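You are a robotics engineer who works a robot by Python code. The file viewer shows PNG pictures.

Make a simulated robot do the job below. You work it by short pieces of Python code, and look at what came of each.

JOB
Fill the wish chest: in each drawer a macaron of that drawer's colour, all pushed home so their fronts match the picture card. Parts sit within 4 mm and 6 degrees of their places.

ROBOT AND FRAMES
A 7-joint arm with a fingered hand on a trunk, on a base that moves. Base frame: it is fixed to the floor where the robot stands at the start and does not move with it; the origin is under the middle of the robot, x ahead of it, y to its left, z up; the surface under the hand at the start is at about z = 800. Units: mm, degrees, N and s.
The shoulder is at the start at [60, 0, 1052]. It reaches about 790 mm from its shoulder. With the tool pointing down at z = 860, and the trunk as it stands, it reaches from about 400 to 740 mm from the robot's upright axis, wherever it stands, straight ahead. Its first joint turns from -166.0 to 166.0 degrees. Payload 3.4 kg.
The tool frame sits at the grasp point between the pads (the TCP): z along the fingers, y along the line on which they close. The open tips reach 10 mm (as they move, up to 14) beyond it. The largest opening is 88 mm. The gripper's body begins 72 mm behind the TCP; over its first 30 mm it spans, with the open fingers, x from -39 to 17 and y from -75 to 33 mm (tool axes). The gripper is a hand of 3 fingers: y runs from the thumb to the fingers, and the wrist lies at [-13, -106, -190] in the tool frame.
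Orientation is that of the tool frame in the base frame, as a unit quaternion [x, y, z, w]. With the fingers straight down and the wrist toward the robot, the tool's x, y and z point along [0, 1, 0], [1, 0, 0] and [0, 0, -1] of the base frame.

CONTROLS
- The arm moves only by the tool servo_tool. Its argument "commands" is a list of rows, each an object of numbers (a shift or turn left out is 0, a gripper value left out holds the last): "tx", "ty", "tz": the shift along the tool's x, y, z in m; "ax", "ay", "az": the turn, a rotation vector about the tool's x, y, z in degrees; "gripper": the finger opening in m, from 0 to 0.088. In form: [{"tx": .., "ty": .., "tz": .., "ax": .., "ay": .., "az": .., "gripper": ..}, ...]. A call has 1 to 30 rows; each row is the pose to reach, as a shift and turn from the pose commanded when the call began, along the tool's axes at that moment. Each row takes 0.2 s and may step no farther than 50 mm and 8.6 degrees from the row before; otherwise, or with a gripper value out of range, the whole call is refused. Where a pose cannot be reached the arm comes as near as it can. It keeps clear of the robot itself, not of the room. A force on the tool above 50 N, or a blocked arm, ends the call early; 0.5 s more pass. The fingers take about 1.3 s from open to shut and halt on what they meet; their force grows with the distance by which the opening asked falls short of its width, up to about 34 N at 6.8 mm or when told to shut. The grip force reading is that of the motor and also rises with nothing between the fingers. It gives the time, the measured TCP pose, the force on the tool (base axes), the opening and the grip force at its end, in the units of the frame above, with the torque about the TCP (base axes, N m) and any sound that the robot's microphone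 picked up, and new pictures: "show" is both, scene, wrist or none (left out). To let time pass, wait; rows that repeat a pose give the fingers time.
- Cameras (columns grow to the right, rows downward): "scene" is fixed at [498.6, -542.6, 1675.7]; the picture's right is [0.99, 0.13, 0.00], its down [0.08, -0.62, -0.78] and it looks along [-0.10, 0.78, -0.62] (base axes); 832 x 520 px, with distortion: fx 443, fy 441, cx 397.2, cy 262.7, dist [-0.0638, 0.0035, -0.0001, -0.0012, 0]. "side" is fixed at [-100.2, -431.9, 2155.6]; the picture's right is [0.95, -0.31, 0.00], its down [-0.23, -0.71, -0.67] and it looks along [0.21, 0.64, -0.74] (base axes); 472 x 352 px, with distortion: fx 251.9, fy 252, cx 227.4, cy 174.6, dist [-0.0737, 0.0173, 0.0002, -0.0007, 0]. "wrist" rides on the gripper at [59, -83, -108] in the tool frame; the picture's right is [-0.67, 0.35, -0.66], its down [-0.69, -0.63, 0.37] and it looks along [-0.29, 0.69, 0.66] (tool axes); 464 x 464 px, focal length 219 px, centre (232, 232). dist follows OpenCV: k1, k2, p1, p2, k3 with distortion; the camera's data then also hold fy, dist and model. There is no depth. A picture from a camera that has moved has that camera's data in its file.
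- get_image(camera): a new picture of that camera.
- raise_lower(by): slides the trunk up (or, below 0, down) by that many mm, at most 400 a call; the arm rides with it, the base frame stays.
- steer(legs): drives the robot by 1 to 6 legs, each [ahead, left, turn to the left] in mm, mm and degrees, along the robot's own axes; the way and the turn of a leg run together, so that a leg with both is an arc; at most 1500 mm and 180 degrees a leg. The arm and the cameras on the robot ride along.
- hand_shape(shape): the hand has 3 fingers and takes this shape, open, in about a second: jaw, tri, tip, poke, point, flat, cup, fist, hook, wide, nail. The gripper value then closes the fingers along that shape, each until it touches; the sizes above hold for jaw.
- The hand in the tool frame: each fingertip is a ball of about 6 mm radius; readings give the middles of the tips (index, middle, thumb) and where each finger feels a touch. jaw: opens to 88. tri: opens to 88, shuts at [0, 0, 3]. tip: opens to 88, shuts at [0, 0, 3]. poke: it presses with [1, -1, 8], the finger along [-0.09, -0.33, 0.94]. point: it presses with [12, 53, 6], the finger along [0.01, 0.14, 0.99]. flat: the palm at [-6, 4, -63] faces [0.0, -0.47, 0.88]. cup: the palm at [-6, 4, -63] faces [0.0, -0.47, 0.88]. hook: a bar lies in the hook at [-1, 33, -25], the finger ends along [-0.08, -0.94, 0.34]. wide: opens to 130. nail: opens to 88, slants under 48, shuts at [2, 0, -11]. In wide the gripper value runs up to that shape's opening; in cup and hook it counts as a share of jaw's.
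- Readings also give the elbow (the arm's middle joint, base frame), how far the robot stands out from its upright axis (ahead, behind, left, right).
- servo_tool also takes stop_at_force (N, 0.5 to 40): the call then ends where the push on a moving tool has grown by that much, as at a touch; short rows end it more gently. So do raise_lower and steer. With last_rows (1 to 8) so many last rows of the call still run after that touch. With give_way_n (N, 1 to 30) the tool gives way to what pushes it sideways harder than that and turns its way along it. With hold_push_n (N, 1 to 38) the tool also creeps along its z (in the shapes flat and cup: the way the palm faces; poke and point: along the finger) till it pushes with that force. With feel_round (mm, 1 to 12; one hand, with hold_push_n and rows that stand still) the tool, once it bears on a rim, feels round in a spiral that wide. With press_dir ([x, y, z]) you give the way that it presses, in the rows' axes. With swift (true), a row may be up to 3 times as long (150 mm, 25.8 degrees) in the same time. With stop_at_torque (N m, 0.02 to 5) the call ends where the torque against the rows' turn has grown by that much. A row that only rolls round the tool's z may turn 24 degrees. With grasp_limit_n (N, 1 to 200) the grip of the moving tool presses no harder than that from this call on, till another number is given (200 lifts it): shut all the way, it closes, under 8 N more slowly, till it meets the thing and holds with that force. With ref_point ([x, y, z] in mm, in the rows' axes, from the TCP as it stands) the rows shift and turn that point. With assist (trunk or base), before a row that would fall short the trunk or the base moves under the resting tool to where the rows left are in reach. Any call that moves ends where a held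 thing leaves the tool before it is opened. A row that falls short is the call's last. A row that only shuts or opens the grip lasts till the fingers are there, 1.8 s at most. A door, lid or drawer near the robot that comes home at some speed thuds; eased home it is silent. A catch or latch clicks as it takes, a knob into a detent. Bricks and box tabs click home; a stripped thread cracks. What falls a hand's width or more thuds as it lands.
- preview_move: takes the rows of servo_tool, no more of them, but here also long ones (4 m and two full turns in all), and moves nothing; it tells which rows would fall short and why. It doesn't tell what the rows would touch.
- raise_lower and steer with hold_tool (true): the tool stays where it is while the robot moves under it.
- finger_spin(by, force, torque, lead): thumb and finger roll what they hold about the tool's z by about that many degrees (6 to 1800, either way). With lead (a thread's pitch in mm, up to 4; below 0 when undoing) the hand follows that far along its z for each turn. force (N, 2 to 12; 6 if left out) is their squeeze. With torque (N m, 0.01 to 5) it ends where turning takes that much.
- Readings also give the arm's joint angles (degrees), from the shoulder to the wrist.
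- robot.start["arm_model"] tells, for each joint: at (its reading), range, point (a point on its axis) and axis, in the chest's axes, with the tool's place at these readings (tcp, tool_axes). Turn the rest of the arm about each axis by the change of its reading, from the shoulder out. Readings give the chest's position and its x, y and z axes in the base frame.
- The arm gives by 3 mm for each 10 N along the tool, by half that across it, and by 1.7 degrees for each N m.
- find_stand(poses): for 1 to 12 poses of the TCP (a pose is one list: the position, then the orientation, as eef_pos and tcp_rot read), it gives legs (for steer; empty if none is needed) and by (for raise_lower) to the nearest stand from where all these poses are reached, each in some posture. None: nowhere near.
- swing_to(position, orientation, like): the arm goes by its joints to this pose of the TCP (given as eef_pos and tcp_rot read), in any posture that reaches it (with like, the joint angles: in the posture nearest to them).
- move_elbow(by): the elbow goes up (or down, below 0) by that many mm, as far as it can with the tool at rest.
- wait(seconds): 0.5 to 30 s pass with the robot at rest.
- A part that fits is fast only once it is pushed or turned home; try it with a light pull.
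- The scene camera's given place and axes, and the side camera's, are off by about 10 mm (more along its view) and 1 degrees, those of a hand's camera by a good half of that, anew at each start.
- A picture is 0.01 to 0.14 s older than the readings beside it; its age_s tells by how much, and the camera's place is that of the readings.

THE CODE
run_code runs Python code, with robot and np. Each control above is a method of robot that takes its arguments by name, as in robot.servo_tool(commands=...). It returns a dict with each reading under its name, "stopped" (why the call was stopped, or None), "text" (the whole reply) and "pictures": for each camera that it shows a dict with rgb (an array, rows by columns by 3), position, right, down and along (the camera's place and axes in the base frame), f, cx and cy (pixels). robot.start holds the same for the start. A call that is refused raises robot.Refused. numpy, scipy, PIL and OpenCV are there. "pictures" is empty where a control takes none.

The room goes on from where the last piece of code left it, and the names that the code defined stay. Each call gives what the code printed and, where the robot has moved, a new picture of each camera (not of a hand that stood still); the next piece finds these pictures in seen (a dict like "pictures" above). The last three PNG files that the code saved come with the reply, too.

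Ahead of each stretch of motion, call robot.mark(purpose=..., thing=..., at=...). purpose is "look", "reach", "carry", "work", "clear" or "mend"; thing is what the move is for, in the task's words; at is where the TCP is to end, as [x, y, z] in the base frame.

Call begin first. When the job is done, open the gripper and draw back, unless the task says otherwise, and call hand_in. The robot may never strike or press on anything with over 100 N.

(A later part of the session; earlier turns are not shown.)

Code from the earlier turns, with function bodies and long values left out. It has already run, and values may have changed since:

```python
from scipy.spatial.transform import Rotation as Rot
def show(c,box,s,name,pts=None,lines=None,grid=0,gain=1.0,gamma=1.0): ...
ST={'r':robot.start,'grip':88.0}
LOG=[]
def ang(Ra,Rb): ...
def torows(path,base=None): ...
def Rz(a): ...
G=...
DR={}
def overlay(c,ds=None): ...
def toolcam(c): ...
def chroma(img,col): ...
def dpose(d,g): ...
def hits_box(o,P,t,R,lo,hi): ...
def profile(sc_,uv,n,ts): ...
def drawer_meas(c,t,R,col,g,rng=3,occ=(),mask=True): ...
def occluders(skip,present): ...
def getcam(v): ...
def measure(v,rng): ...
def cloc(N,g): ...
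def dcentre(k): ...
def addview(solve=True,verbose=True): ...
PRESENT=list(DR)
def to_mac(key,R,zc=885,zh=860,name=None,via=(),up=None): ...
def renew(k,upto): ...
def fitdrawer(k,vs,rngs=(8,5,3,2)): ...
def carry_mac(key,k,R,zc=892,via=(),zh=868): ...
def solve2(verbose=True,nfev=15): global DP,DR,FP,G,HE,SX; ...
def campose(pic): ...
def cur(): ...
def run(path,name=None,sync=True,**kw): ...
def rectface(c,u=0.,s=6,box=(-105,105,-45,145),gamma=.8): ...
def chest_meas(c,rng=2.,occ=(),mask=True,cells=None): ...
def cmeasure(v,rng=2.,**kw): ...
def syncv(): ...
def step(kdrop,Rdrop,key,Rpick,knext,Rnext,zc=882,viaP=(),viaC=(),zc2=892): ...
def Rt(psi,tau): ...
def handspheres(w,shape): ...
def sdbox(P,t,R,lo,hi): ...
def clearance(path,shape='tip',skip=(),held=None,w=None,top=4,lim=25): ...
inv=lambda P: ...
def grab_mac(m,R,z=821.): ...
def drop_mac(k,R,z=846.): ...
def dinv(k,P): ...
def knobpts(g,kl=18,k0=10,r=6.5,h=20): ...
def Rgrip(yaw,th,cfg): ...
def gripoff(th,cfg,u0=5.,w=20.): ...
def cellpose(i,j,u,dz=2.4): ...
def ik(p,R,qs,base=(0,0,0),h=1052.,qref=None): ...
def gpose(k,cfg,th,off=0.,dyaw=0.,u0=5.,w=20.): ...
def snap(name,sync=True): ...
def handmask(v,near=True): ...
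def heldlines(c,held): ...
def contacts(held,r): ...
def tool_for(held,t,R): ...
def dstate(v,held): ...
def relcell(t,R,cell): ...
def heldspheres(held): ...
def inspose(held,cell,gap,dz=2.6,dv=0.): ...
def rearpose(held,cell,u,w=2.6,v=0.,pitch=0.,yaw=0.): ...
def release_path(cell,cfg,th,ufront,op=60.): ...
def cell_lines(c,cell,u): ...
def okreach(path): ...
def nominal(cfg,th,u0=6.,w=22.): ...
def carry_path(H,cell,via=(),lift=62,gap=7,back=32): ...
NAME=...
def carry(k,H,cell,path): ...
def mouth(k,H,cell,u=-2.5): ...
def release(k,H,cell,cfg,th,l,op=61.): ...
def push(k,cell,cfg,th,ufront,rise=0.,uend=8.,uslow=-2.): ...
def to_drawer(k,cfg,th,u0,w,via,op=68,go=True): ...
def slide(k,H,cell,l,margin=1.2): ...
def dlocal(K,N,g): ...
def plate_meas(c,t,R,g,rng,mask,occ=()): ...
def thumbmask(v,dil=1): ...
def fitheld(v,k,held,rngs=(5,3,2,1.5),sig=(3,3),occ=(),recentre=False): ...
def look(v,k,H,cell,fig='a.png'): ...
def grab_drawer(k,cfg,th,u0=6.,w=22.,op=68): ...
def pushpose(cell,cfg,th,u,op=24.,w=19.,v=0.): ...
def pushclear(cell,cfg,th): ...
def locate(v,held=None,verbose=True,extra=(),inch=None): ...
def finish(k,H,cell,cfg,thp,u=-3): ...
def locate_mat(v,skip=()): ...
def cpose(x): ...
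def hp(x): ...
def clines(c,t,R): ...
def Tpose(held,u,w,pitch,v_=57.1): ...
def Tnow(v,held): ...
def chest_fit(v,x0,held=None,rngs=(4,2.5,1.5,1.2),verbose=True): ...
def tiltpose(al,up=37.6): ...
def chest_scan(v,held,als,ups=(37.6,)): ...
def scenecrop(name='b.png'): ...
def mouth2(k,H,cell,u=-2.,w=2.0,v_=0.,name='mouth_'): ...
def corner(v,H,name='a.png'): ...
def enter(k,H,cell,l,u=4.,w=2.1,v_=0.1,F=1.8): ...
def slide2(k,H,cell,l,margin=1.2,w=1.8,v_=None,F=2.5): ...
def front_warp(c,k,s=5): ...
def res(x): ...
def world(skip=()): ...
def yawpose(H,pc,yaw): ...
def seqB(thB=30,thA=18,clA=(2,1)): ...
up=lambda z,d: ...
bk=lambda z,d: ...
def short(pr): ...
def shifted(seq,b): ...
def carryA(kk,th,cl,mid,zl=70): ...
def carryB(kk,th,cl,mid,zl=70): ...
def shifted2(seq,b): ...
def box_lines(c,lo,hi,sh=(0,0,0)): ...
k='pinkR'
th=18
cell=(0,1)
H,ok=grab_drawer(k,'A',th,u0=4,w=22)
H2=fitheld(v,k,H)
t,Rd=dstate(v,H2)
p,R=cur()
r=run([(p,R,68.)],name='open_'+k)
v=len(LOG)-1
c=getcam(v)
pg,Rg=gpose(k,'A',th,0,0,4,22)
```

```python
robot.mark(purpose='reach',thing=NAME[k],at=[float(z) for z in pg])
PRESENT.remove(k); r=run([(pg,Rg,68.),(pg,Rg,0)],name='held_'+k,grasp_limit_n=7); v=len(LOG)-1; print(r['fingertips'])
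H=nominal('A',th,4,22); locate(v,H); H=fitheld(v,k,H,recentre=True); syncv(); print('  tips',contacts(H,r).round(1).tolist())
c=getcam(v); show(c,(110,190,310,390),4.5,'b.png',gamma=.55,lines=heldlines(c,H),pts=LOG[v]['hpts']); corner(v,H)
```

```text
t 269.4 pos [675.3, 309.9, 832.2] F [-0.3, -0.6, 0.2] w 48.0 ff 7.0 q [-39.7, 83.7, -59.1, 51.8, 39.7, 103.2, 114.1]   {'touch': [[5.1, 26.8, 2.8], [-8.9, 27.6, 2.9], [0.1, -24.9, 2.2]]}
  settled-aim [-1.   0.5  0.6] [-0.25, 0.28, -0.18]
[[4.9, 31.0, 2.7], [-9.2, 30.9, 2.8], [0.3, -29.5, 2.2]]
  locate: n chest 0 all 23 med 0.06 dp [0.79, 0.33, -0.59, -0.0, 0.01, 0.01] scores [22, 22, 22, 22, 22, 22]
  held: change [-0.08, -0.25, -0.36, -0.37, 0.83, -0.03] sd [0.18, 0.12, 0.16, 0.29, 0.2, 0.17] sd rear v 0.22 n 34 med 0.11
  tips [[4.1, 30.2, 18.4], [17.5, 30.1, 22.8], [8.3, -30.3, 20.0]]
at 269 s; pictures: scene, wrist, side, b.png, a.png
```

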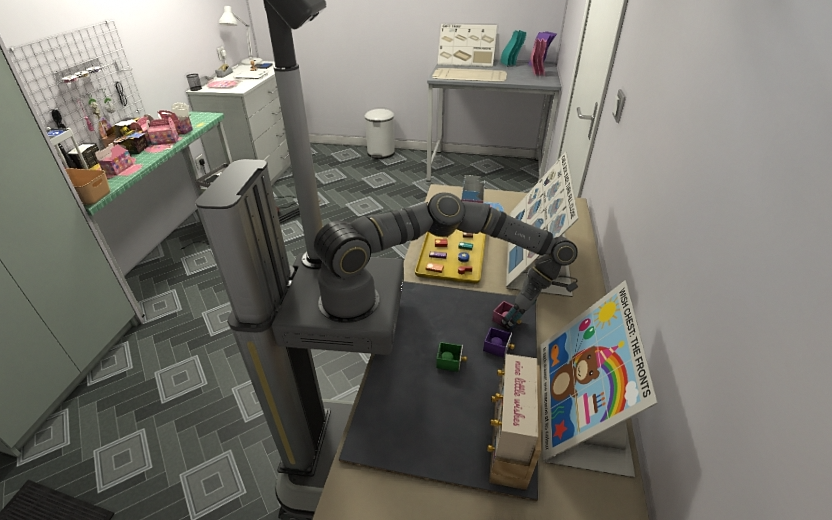

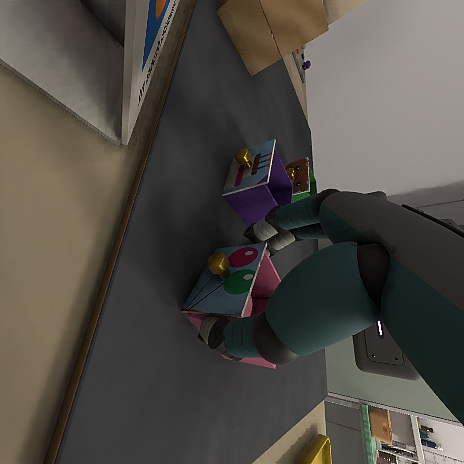

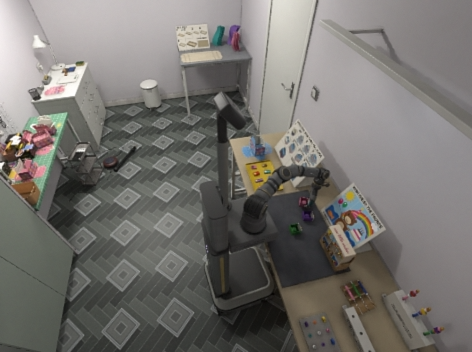

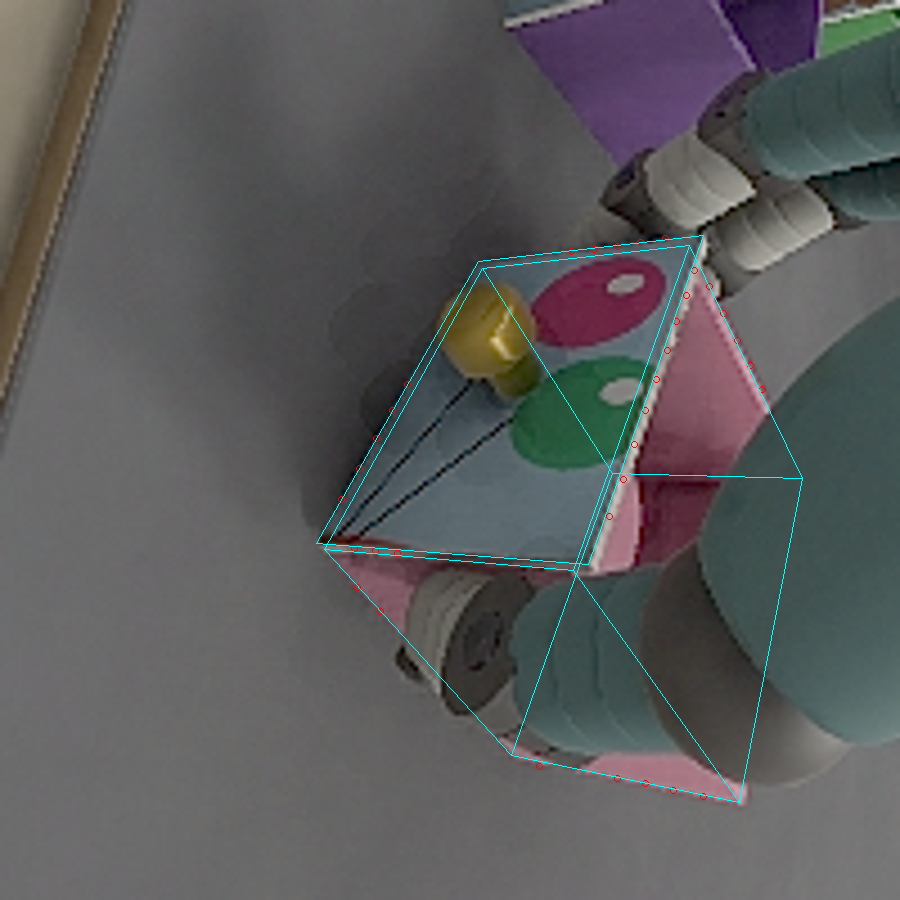

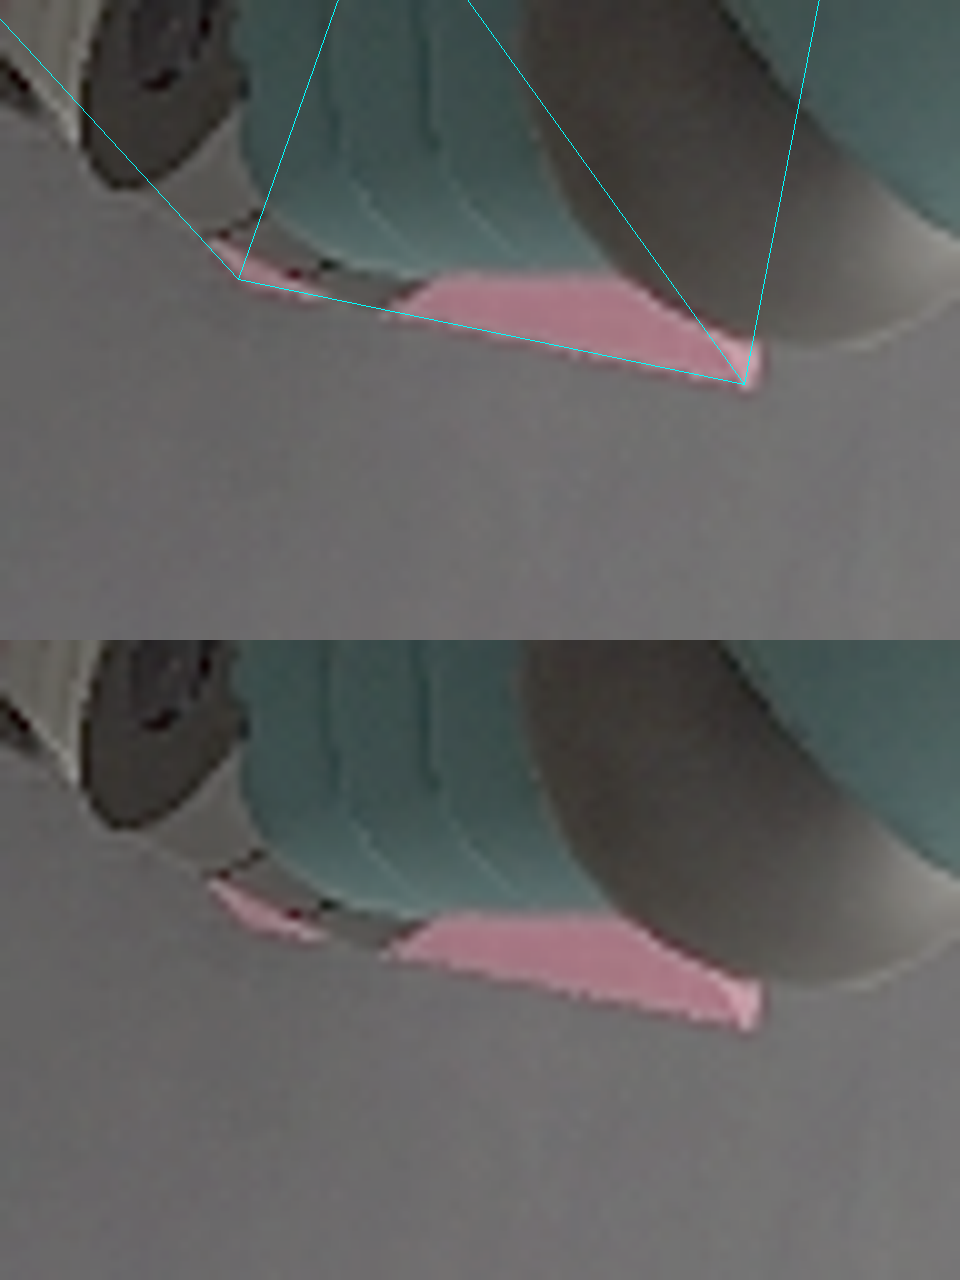

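```python
from scipy.interpolate import CubicSpline, PchipInterpolator
def arc(H,cell,pts,gap=7,N=30,vmax=46,wmax=8.3,acc=18):
    """pts: list of (x,y,z,yaw) for the TCP and the held drawer's yaw; smooth path from the present pose to just before the cell"""
    p,R=cur(); y0=Rot.from_matrix(R@H[1]).as_euler('ZYX',degrees=True)[0]%360; pe,Re=rearpose(H,cell,-gap,2.4); y1=G['cpsi']+360
    K=np.array([[*p,y0]]+[list(z) for z in pts]+[[*pe,y1]],float)
    dl=np.maximum(np.linalg.norm(np.diff(K[:,:3],axis=0),axis=1)/vmax,np.abs(np.diff(K[:,3]))/wmax); s=np.r_[0,np.cumsum(dl)]
    f=PchipInterpolator(s,K); ss=np.linspace(0,s[-1],600); Q=f(ss)
    dd=np.maximum(np.linalg.norm(np.diff(Q[:,:3],axis=0),axis=1),np.abs(np.diff(Q[:,3]))*vmax/wmax); L=np.r_[0,np.cumsum(dd)]
    vv=np.minimum(vmax,np.minimum(np.sqrt(36+2*acc*L),np.sqrt(9+2*acc*.6*(L[-1]-L)))); tt=np.r_[0,np.cumsum(dd*2/(vv[1:]+vv[:-1]))]
    n=int(np.ceil(tt[-1])); out=[]; Ra=Rz(-y0)@R; Rb=Rz(-y1)@Re; rv=Rot.from_matrix(Rb@Ra.T).as_rotvec()
    for i in range(n):
        si=np.interp(tt[-1]*(i+1)/n,tt,ss); q=f(si); out.append((q[:3],Rz(q[3])@Rot.from_rotvec(rv*si/s[-1]).as_matrix()@Ra,ST['grip']))
    return out
def wdist(path): return [int(np.linalg.norm(p_+R_@np.array([-13,-106,-190.])-[256,225,1094])) for p_,R_,g in path]
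p,R=cur(); pe,_=rearpose(H,cell,-34,2.4); print(p,pe)
path=arc(H,cell,[(p[0]-2,p[1]+2,p[2]+42,150),(668,290,925,195),(640,200,945,260),(570,90,938,322),(pe[0],pe[1]+8,pe[2]+3,351)])
print(len(path),wdist(path)); print(clearance(path[1:],'jaw',held=heldspheres(H),w=50,lim=60,top=7))
ext=[rearpose(H,cell,31)+(0,),pushpose(cell,'A',28,-30)+(0,),pushpose(cell,'A',28,2)+(0,)]
print(short(robot.preview_move(commands=torows(path[::-1][::2][::-1]+ext))))
```

```text
[673.8 309.8 830.7] [532.9  25.7 921.1]
29 [540, 533, 524, 514, 502, 489, 473, 455, 435, 413, 389, 365, 341, 318, 297, 280, 265, 254, 248, 249, 256, 268, 285, 303, 322, 342, 362, 381, 389]
[('chest', 7.0, 'held', 27), ('stand', 7.0, 'held', 27), ('greenN.knob', 15.3, 'held', 22), ('fish.knob', 20.9, 'held', 27), ('pinkL.knob', 30.8, 'held', 27), ('purpN.knob', 32.2, 'held', 27), ('card2', 35.4, 'wrist', 0)]
would fall short: row 13 (row 13: joint 4 at its end (1 is at the shoulder); short by 35.0 mm and 309.0 degrees; another posture of the arm reaches the last pose; with as
at 269 s; pictures: scene, wrist, side
```

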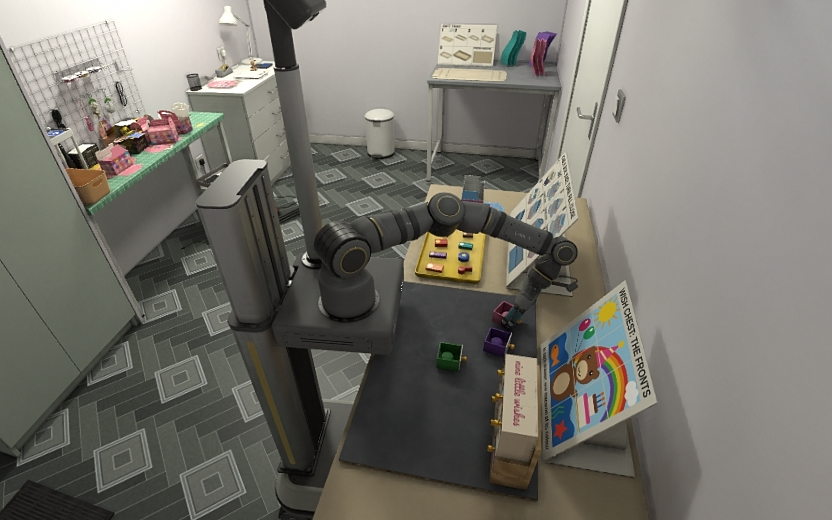

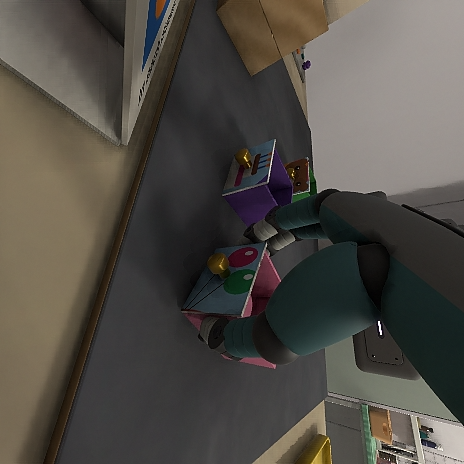

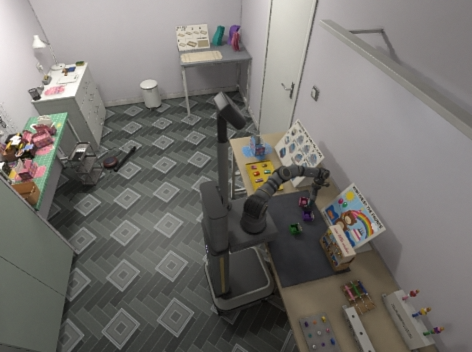

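```python
def arc2(H,pts,start=None,vmax=46,wmax=8.3,acc=18,Rend=None,g=None,vend=3):
    """pts: (x,y,z,yaw) of the TCP and the drawer's yaw; the tool's tilt blends to Rend"""
    p,R=start if start is not None else cur(); y0=Rot.from_matrix(R@H[1]).as_euler('ZYX',degrees=True)[0]%360
    if abs(y0-pts[0][3])>180: y0+=360*np.sign(pts[0][3]-y0)
    K=np.array([[*p,y0]]+[list(z) for z in pts],float); y1=K[-1,3]; Re=Rz(y1)@H[1].T if Rend is None else Rend
    dl=np.maximum(np.linalg.norm(np.diff(K[:,:3],axis=0),axis=1)/vmax,np.abs(np.diff(K[:,3]))/wmax); s=np.r_[0,np.cumsum(dl)]
    f=PchipInterpolator(s,K); ss=np.linspace(0,s[-1],600); Q=f(ss)
    dd=np.maximum(np.linalg.norm(np.diff(Q[:,:3],axis=0),axis=1),np.abs(np.diff(Q[:,3]))*vmax/wmax); L=np.r_[0,np.cumsum(dd)]
    vv=np.minimum(vmax,np.minimum(np.sqrt(36+2*acc*L),np.sqrt(vend**2+2*acc*.6*(L[-1]-L)))); tt=np.r_[0,np.cumsum(dd*2/(vv[1:]+vv[:-1]))]
    n=int(np.ceil(tt[-1])); out=[]; Ra=Rz(-y0)@R; Rb=Rz(-y1)@Re; rv=Rot.from_matrix(Rb@Ra.T).as_rotvec()
    for i in range(n):
        si=np.interp(tt[-1]*(i+1)/n,tt,ss); q=f(si); u=si/s[-1]
        out.append((q[:3],Rz(q[3])@Rot.from_rotvec(rv*u).as_matrix()@Ra,ST['grip'] if g is None else np.interp(u,*g)))
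    return out
def sub(path,n):
    idx=np.unique(np.round(np.linspace(len(path)/n-1,len(path)-1,min(n,len(path)))).astype(int).clip(0)); return [path[i] for i in idx]
Y1=G['cpsi']+360; pe,_=rearpose(H,cell,-32,2.4); pg7,_=rearpose(H,cell,-7,2.4)
for zz in (925,950,980):
  for xx in (670,695):
    pts=[(p[0],p[1]+2,p[2]+42,150),(xx,295,(zz+925)/2,195),(xx,250,zz,270),(625,160,zz,335),(545,75,(zz+925)/2,352),(pe[0],pe[1]+4,pe[2]+1,Y1),(*pg7,Y1)]
    path=arc2(H,pts); cl=clearance(path[1:],'jaw',held=heldspheres(H),w=50,lim=60,top=4)
    print(zz,xx,len(path),min(wdist(path)),[z[:2] for z in cl],short(robot.preview_move(commands=torows(sub(path,27)+ext)))[:120])
```

```text
925 670 31 287 [('chest', 7.0), ('stand', 7.0), ('greenN.knob', 18.6), ('fish.knob', 20.9)] would fall short: row 21, 22, 23, 24, 28 (row 21: joint 6, 7 at its end (1 is at the shoulder); short by 3.0 mm and 57.0
925 695 31 302 [('chest', 7.0), ('stand', 7.0), ('greenN.knob', 18.6), ('fish.knob', 20.9)] every row is in reach
950 670 31 290 [('chest', 7.0), ('stand', 7.0), ('greenN.knob', 18.7), ('fish.knob', 20.9)] every row is in reach
950 695 31 304 [('chest', 7.0), ('stand', 7.0), ('greenN.knob', 18.7), ('fish.knob', 20.9)] every row is in reach
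980 670 31 295 [('chest', 7.0), ('stand', 7.0), ('greenN.knob', 17.2), ('fish.knob', 20.9)] would fall short: row 21, 22, 23, 24, 28 (row 21: joint 6, 7 at its end (1 is at the shoulder); short by 2.0 mm and 60.0
980 695 31 309 [('chest', 7.0), ('stand', 7.0), ('greenN.knob', 17.2), ('fish.knob', 20.9)] would fall short: row 21, 22, 23, 24, 28 (row 21: joint 6, 7 at its end (1 is at the shoulder); short by 3.0 mm and 61.0
at 269 s; pictures: scene, wrist, side
```

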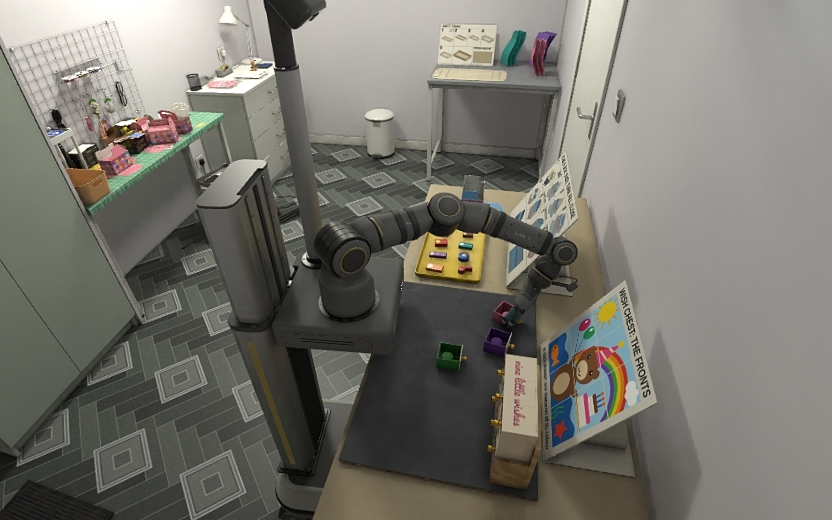

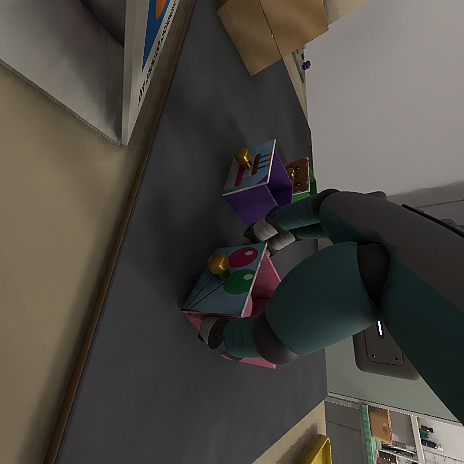

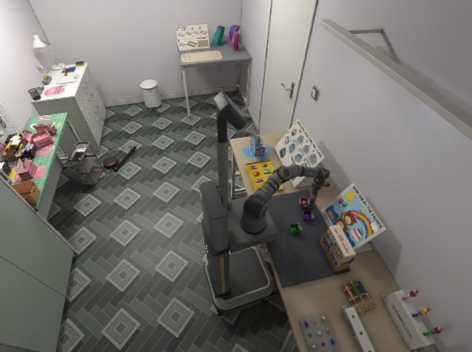

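```python
pts=[(p[0],p[1]+2,p[2]+42,150),(692,295,928,195),(695,250,940,270)]
path=arc2(H,pts,vend=8); cl=clearance(path[1:],'jaw',held=heldspheres(H),w=50,lim=60,top=6); print(len(path),wdist(path),cl)
if okreach(path) and min(z[1] for z in cl)>5:
    robot.mark(purpose='carry',thing=NAME[k],at=[float(z) for z in rearpose(H,cell,31)[0]])
    r=run(path,name='mid_'+k); print(r['elbow'])
    for zz in (925,945):
        pts=[(630,165,zz,332),(545,75,(zz+925)/2,352),(pe[0],pe[1]+4,pe[2]+1,Y1),(*pg7,Y1)]
        path=arc2(H,pts); cl=clearance(path[1:],'jaw',held=heldspheres(H),w=50,lim=60,top=4)
        print(zz,len(path),min(wdist(path)),[z[:2] for z in cl],short(robot.preview_move(commands=torows(sub(path,27)+ext)))[:120])
```

```text
18 [540, 535, 530, 524, 517, 508, 496, 481, 465, 448, 430, 412, 394, 377, 362, 351, 344, 341] [('card2', 34.4, 'wrist', 0), ('purpR', 41.9, 'index', 0), ('mat', 43.8, 'held', 0)]
t 273.5 pos [695.3, 249.9, 942.4] F [0.2, -0.2, 1.0] w 47.1 ff 6.7 q [-65.7, 30.5, -59.7, 121.4, 2.0, 8.5, 9.9]   {'touch': [[4.8, 26.0, 2.8], [-9.5, 26.6, 2.8], [-0.1, -26.2, 1.8]]}
  settled-aim [ 0.8 -1.   2.3] [0.03, -0.07, -0.02]
[343.7, 347.9, 1310.0]
925 15 301 [('chest', 7.0), ('stand', 7.0), ('greenN.knob', 18.6), ('fish.knob', 20.9)] every row is in reach
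945 15 302 [('chest', 7.0), ('stand', 7.0), ('greenN.knob', 18.7), ('fish.knob', 20.9)] every row is in reach
at 274 s; pictures: scene, wrist, side
```

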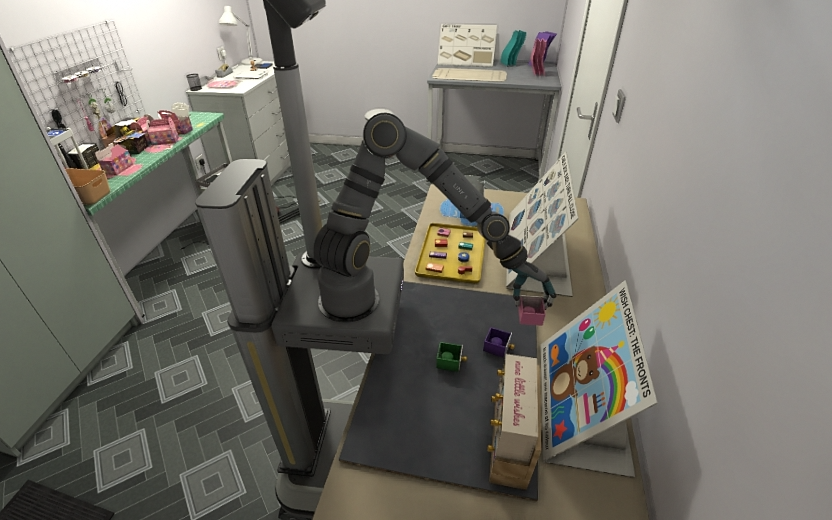

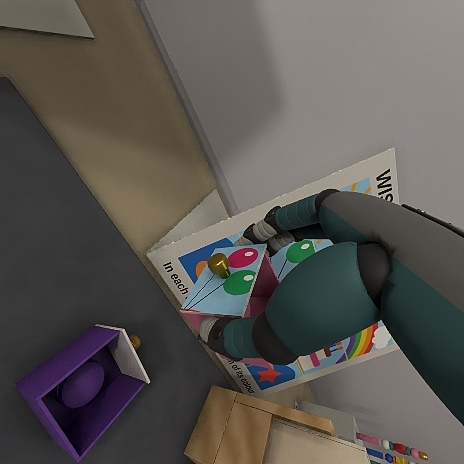

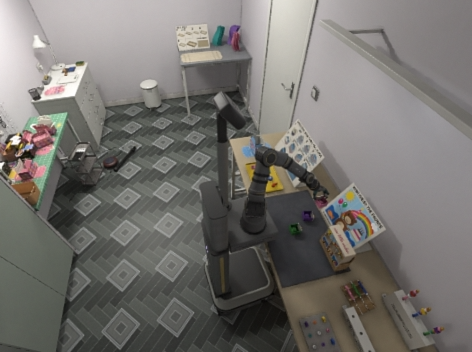

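```python
for zz,mx,my,myaw,n in ((925,630,165,332,27),(935,640,175,335,27),(935,620,155,330,8),(945,650,190,340,27),(930,615,170,338,6),(935,660,200,345,27),(935,640,150,320,27)):
    pts=[(mx,my,zz,myaw),(545,75,(zz+925)/2,352),(pe[0],pe[1]+4,pe[2]+1,Y1),(*pg7,Y1)]
    path=arc2(H,pts); cl=clearance(path[1:],'jaw',held=heldspheres(H),w=50,lim=60,top=4)
    print(zz,mx,my,myaw,len(path),min(wdist(path)),[z[:2] for z in cl],short(robot.preview_move(commands=torows(sub(path,n)+ext)))[:120])
```

```text
925 630 165 332 15 301 [('chest', 7.0), ('stand', 7.0), ('greenN.knob', 18.6), ('fish.knob', 20.9)] every row is in reach
935 640 175 335 16 310 [('chest', 7.0), ('stand', 7.0), ('greenN.knob', 18.7), ('fish.knob', 20.9)] every row is in reach
935 620 155 330 15 294 [('chest', 7.0), ('stand', 7.0), ('greenN.knob', 18.7), ('fish.knob', 20.9)] every row is in reach
945 650 190 340 17 318 [('chest', 7.0), ('stand', 7.0), ('greenN.knob', 18.7), ('fish.knob', 20.9)] every row is in reach
930 615 170 338 16 299 [('chest', 7.0), ('stand', 7.0), ('greenN.knob', 18.6), ('fish.knob', 20.9)] every row is in reach
935 660 200 345 18 320 [('chest', 7.0), ('stand', 7.0), ('greenN.knob', 18.7), ('fish.knob', 20.9)] every row is in reach
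935 640 150 320 15 300 [('chest', 7.0), ('stand', 7.0), ('greenN.knob', 18.7), ('fish.knob', 20.9)] every row is in reach
at 274 s; pictures: scene, wrist, side
```

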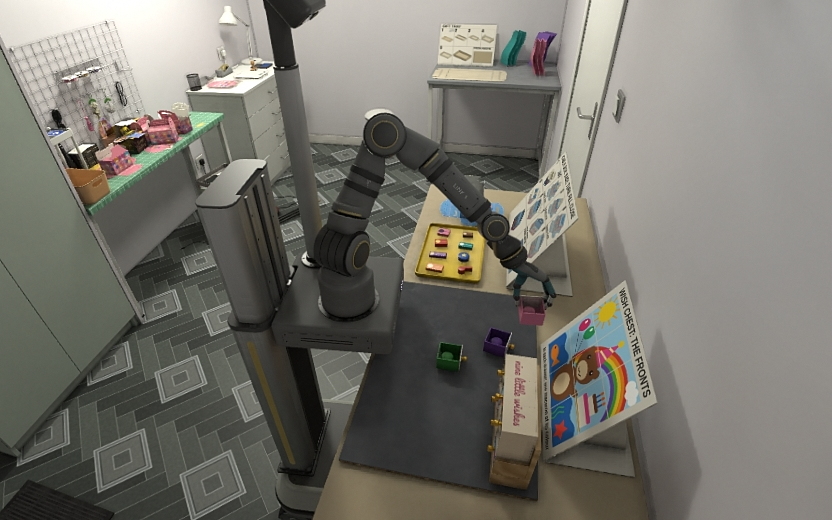

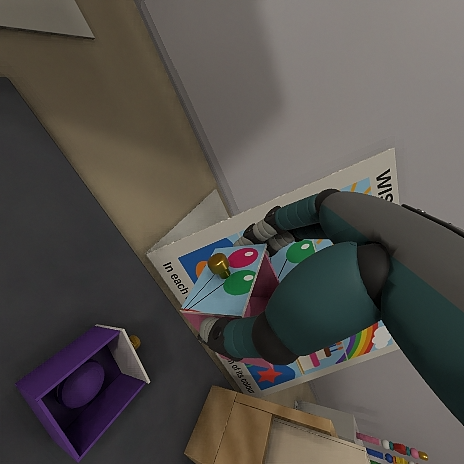

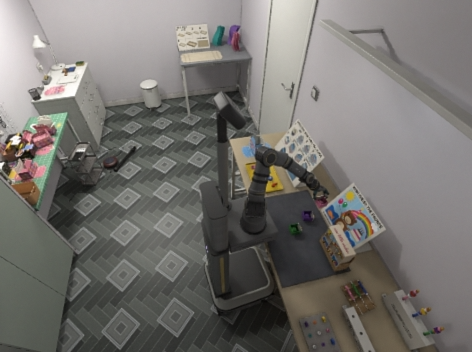

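```python
pe,_=rearpose(H,cell,-38,2.4); pg9,_=rearpose(H,cell,-9,2.4)
pts=[(635,175,935,335),(540,80,928,352),(pe[0],pe[1]+4,pe[2]+1,Y1),(*pg9,Y1)]
path=arc2(H,pts,vmax=38,wmax=7,acc=14)
res=carry(k,H,cell,path)
if res: H,l=res; corner(len(LOG)-1,H,'b.png'); print(ST['r']['elbow'])
```

```text
18 [('chest', 9.0, 'held', 16), ('stand', 9.0, 'held', 16), ('greenN.knob', 18.7, 'held', 16), ('fish.knob', 20.9, 'held', 16)]
t 278.6 pos [556.1, 24.8, 919.0] F [-0.4, -0.5, -0.5] w 46.9 ff 6.6 q [112.6, 83.5, 87.6, 109.8, -45.4, 69.7, -102.0]   {'touch': [[4.4, 25.8, 4.4], [-9.0, 25.4, 2.9], [1.2, -26.2, 1.8]]}
  settled-aim [-3.9  1.3 -2.3] [0.14, 0.01, -0.05]
  locate: n chest 9 all 45 med 0.05 dp [1.58, -0.71, 0.11, -0.07, -0.02, -0.01] scores [42, 42, 42, 42, 42, 42]
  held: change [-0.23, -0.28, -1.63, -0.46, 2.99, -0.96] sd [0.17, 0.17, 0.15, 0.24, 0.19, 0.24] sd rear v 0.16 n 33 med 0.05
  tips [[4.1, 29.6, 18.1], [16.9, 30.4, 25.1], [8.4, -31.0, 21.0]]
  rear-bottom centre in cell (u,v,w) [-12.69, -0.89, -3.75] front [-68.23, 0.11, -0.85] yaw,pitch,roll [-1.03, 2.99, -0.42]
[188.0, -28.4, 1125.0]
at 279 s; pictures: scene, wrist, side, a.png, b.png
```

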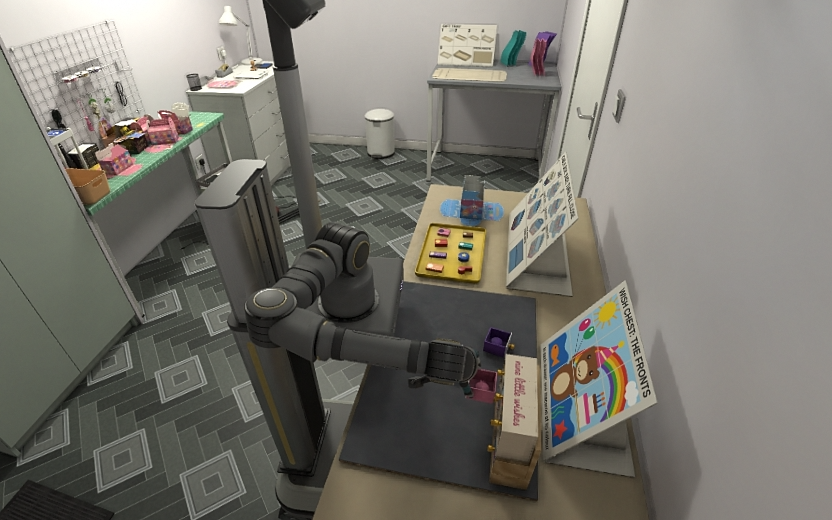

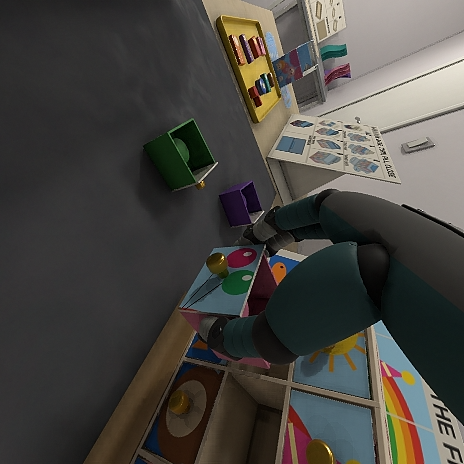

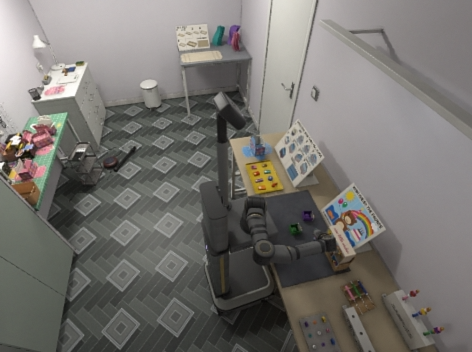

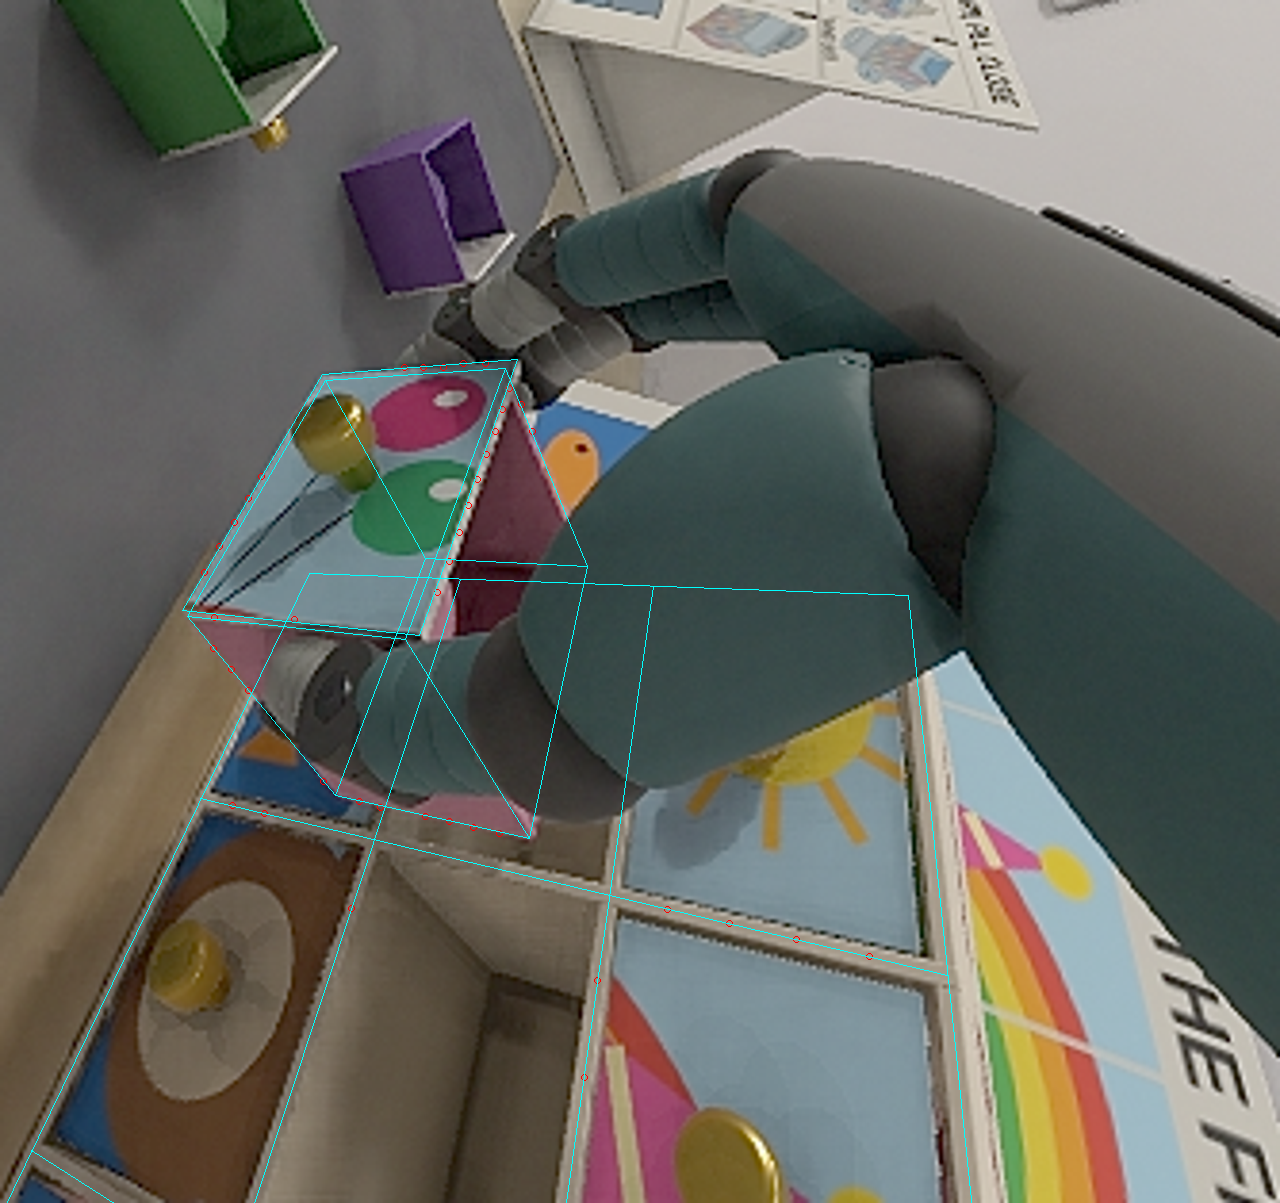

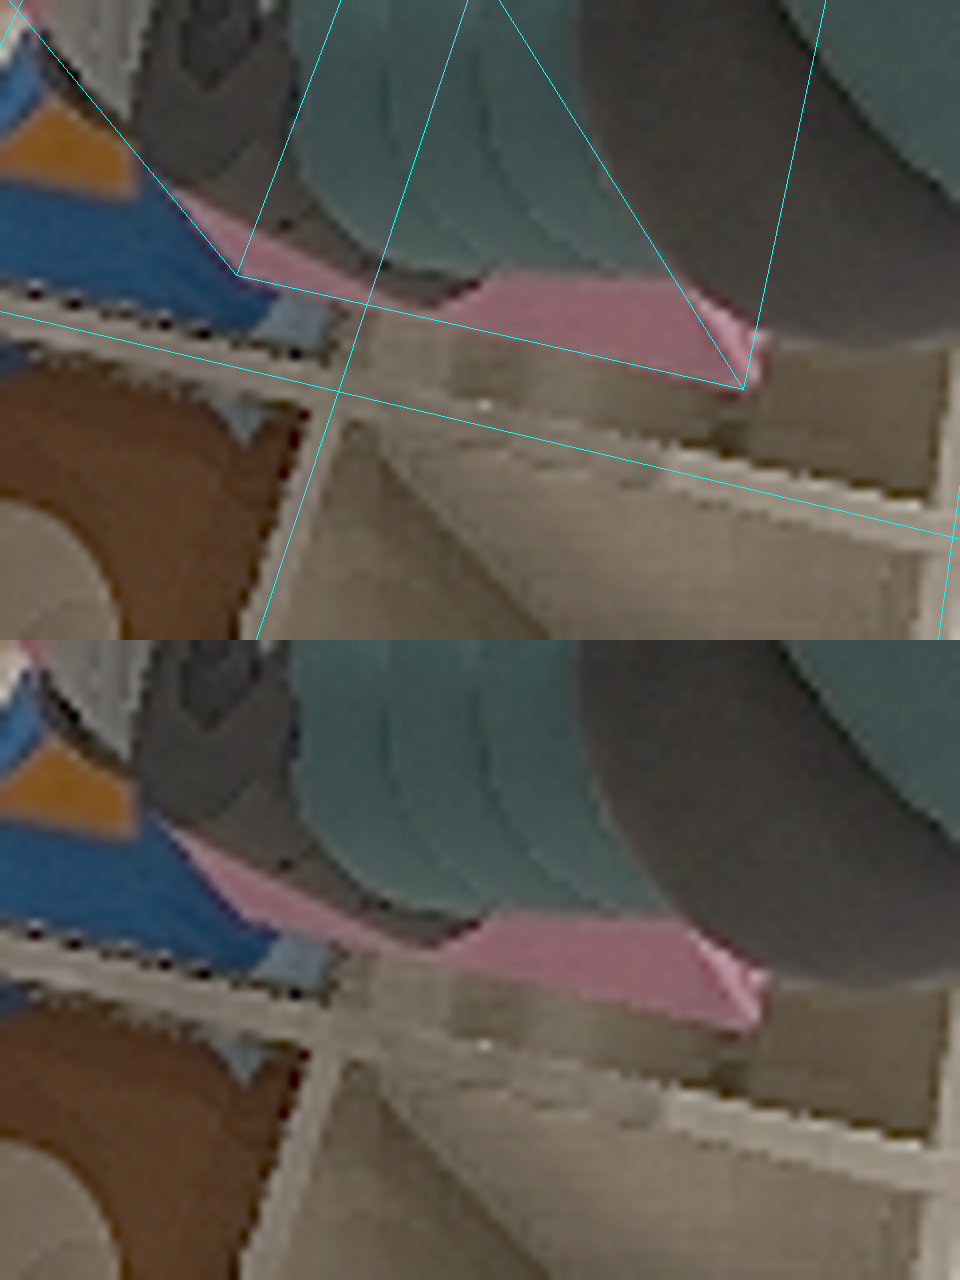

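```python
H,l=mouth2(k,H,cell,u=-3.,w=2.1)
```

```text
t 280.1 pos [566.5, 24.2, 922.1] F [-0.5, -0.4, 0.4] w 46.9 ff 6.9 q [112.2, 84.8, 88.2, 109.1, -45.4, 69.0, -104.6]   {'touch': [[4.8, 26.2, 3.0], [-8.6, 26.5, 3.0], [1.2, -26.3, 1.6]]}
  settled-aim [ 0.6  0.2 -0.3] [0.04, -0.1, 0.15]
  locate: n chest 12 all 53 med 0.07 dp [0.71, 0.04, 0.36, -0.11, -0.02, 0.02] scores [49, 49, 49, 49, 49, 49]
  held: change [0.11, 0.52, -0.08, -0.45, 0.06, -0.65] sd [0.25, 0.17, 0.22, 0.23, 0.27, 0.15] sd rear v 0.2 n 34 med 0.1
  tips [[3.7, 29.0, 18.4], [16.5, 29.9, 25.4], [8.7, -31.5, 20.9]]
  rear-bottom centre in cell (u,v,w) [-1.54, 0.3, 2.18] front [-57.17, 0.78, 2.11] yaw,pitch,roll [-0.49, -0.07, -0.51]
at 280 s; pictures: scene, wrist, side, a.png
```

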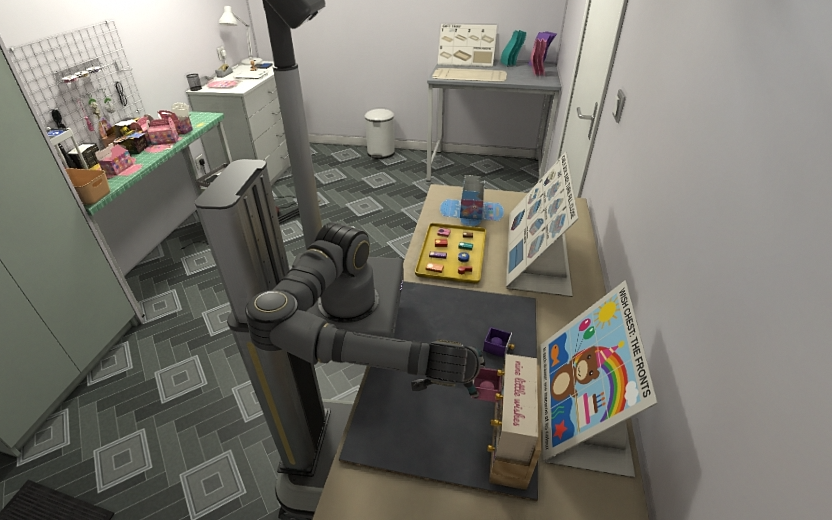

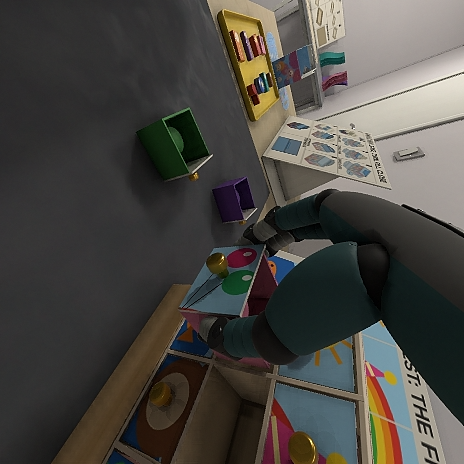

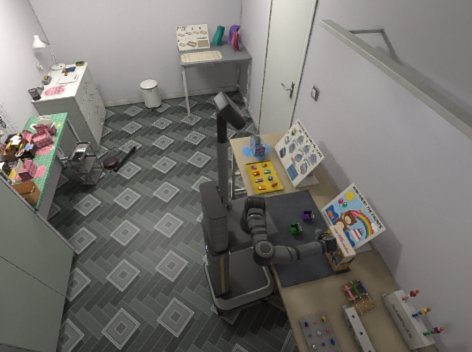

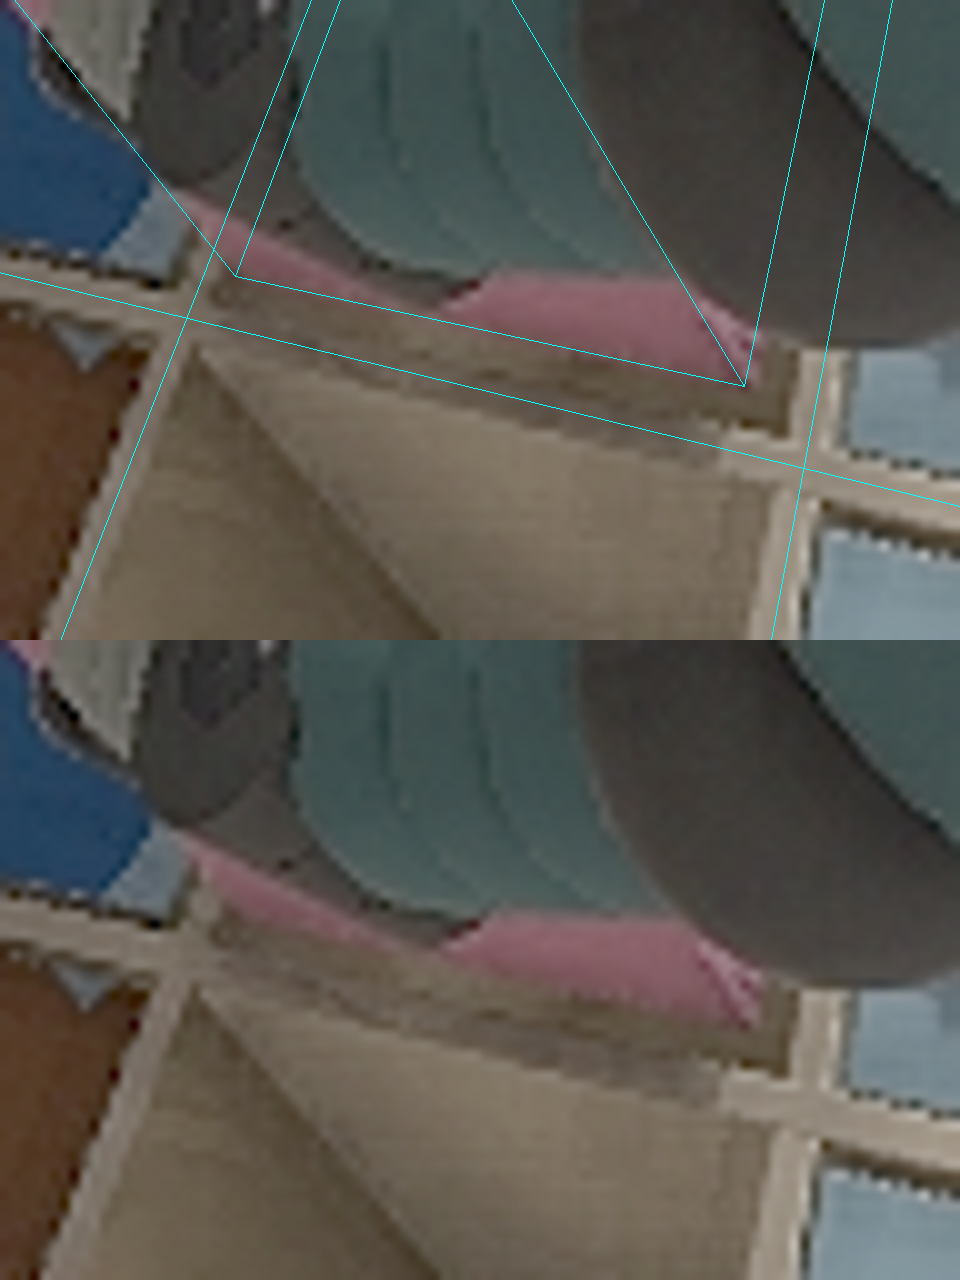

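```python
r,l=slide2(k,H,cell,l,w=1.9,v_=-.3)
for th_ in (21,26,30,34): pushclear(cell,'A',th_)
```

```text
depth 31.9 [('chest', 1.3, 'middle', 6), ('pinkL.knob', 5.9, 'thumb', 6), ('stand', 17.9, 'thumb', 6), ('greenN.knob', 22.5, 'middle', 6)]
t 282.0 pos [598.6, 18.2, 922.5] F [-0.2, 0.1, 0.2] w 47.5 ff 6.8 q [104.6, 85.0, 87.6, 101.3, -44.6, 69.7, -104.9]   {'touch': [[3.9, 25.9, 3.3], [-8.7, 26.5, 3.1], [0.1, -26.0, 2.5]]}
  settled-aim [-0.9  0.5  0.5] [0.28, 0.13, -0.04]
  locate: n chest 14 all 59 med 0.08 dp [0.13, -0.51, -0.22, -0.1, -0.0, 0.04] scores [56, 56, 56, 56, 56, 56]
  rear-bottom centre in cell (u,v,w) [31.09, -0.31, 2.05] front [-24.53, -0.3, 2.19] yaw,pitch,roll [-0.01, 0.15, 0.17]
(0, 1) A 21 {'chest:thumb': -1.0, 'chest:middle': -2.0, 'chest:index': 11.0, 'chest:body': 10.0, 'stand:thumb': 12.0, 'stand:middle': 14.0, 'pinkL.knob:thumb': -1.0}
(0, 1) A 26 {'chest:thumb': -1.0, 'chest:middle': -2.0, 'chest:index': 10.0, 'chest:body': 10.0, 'stand:thumb': 11.0, 'stand:middle': 14.0, 'pinkL.knob:thumb': 2.0}
(0, 1) A 30 {'chest:thumb': -1.0, 'chest:middle': -2.0, 'chest:index': 10.0, 'chest:body': 11.0, 'stand:thumb': 11.0, 'stand:middle': 14.0, 'stand:index': 14.0, 'pinkL.knob:thumb': 5.0}
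(0, 1) A 34 {'chest:thumb': -1.0, 'chest:middle': -2.0, 'chest:index': 9.0, 'chest:body': 14.0, 'stand:thumb': 11.0, 'stand:middle': 14.0, 'stand:index': 14.0, 'pinkL.knob:thumb': 7.0}
at 282 s; pictures: scene, wrist, side, b.png
```

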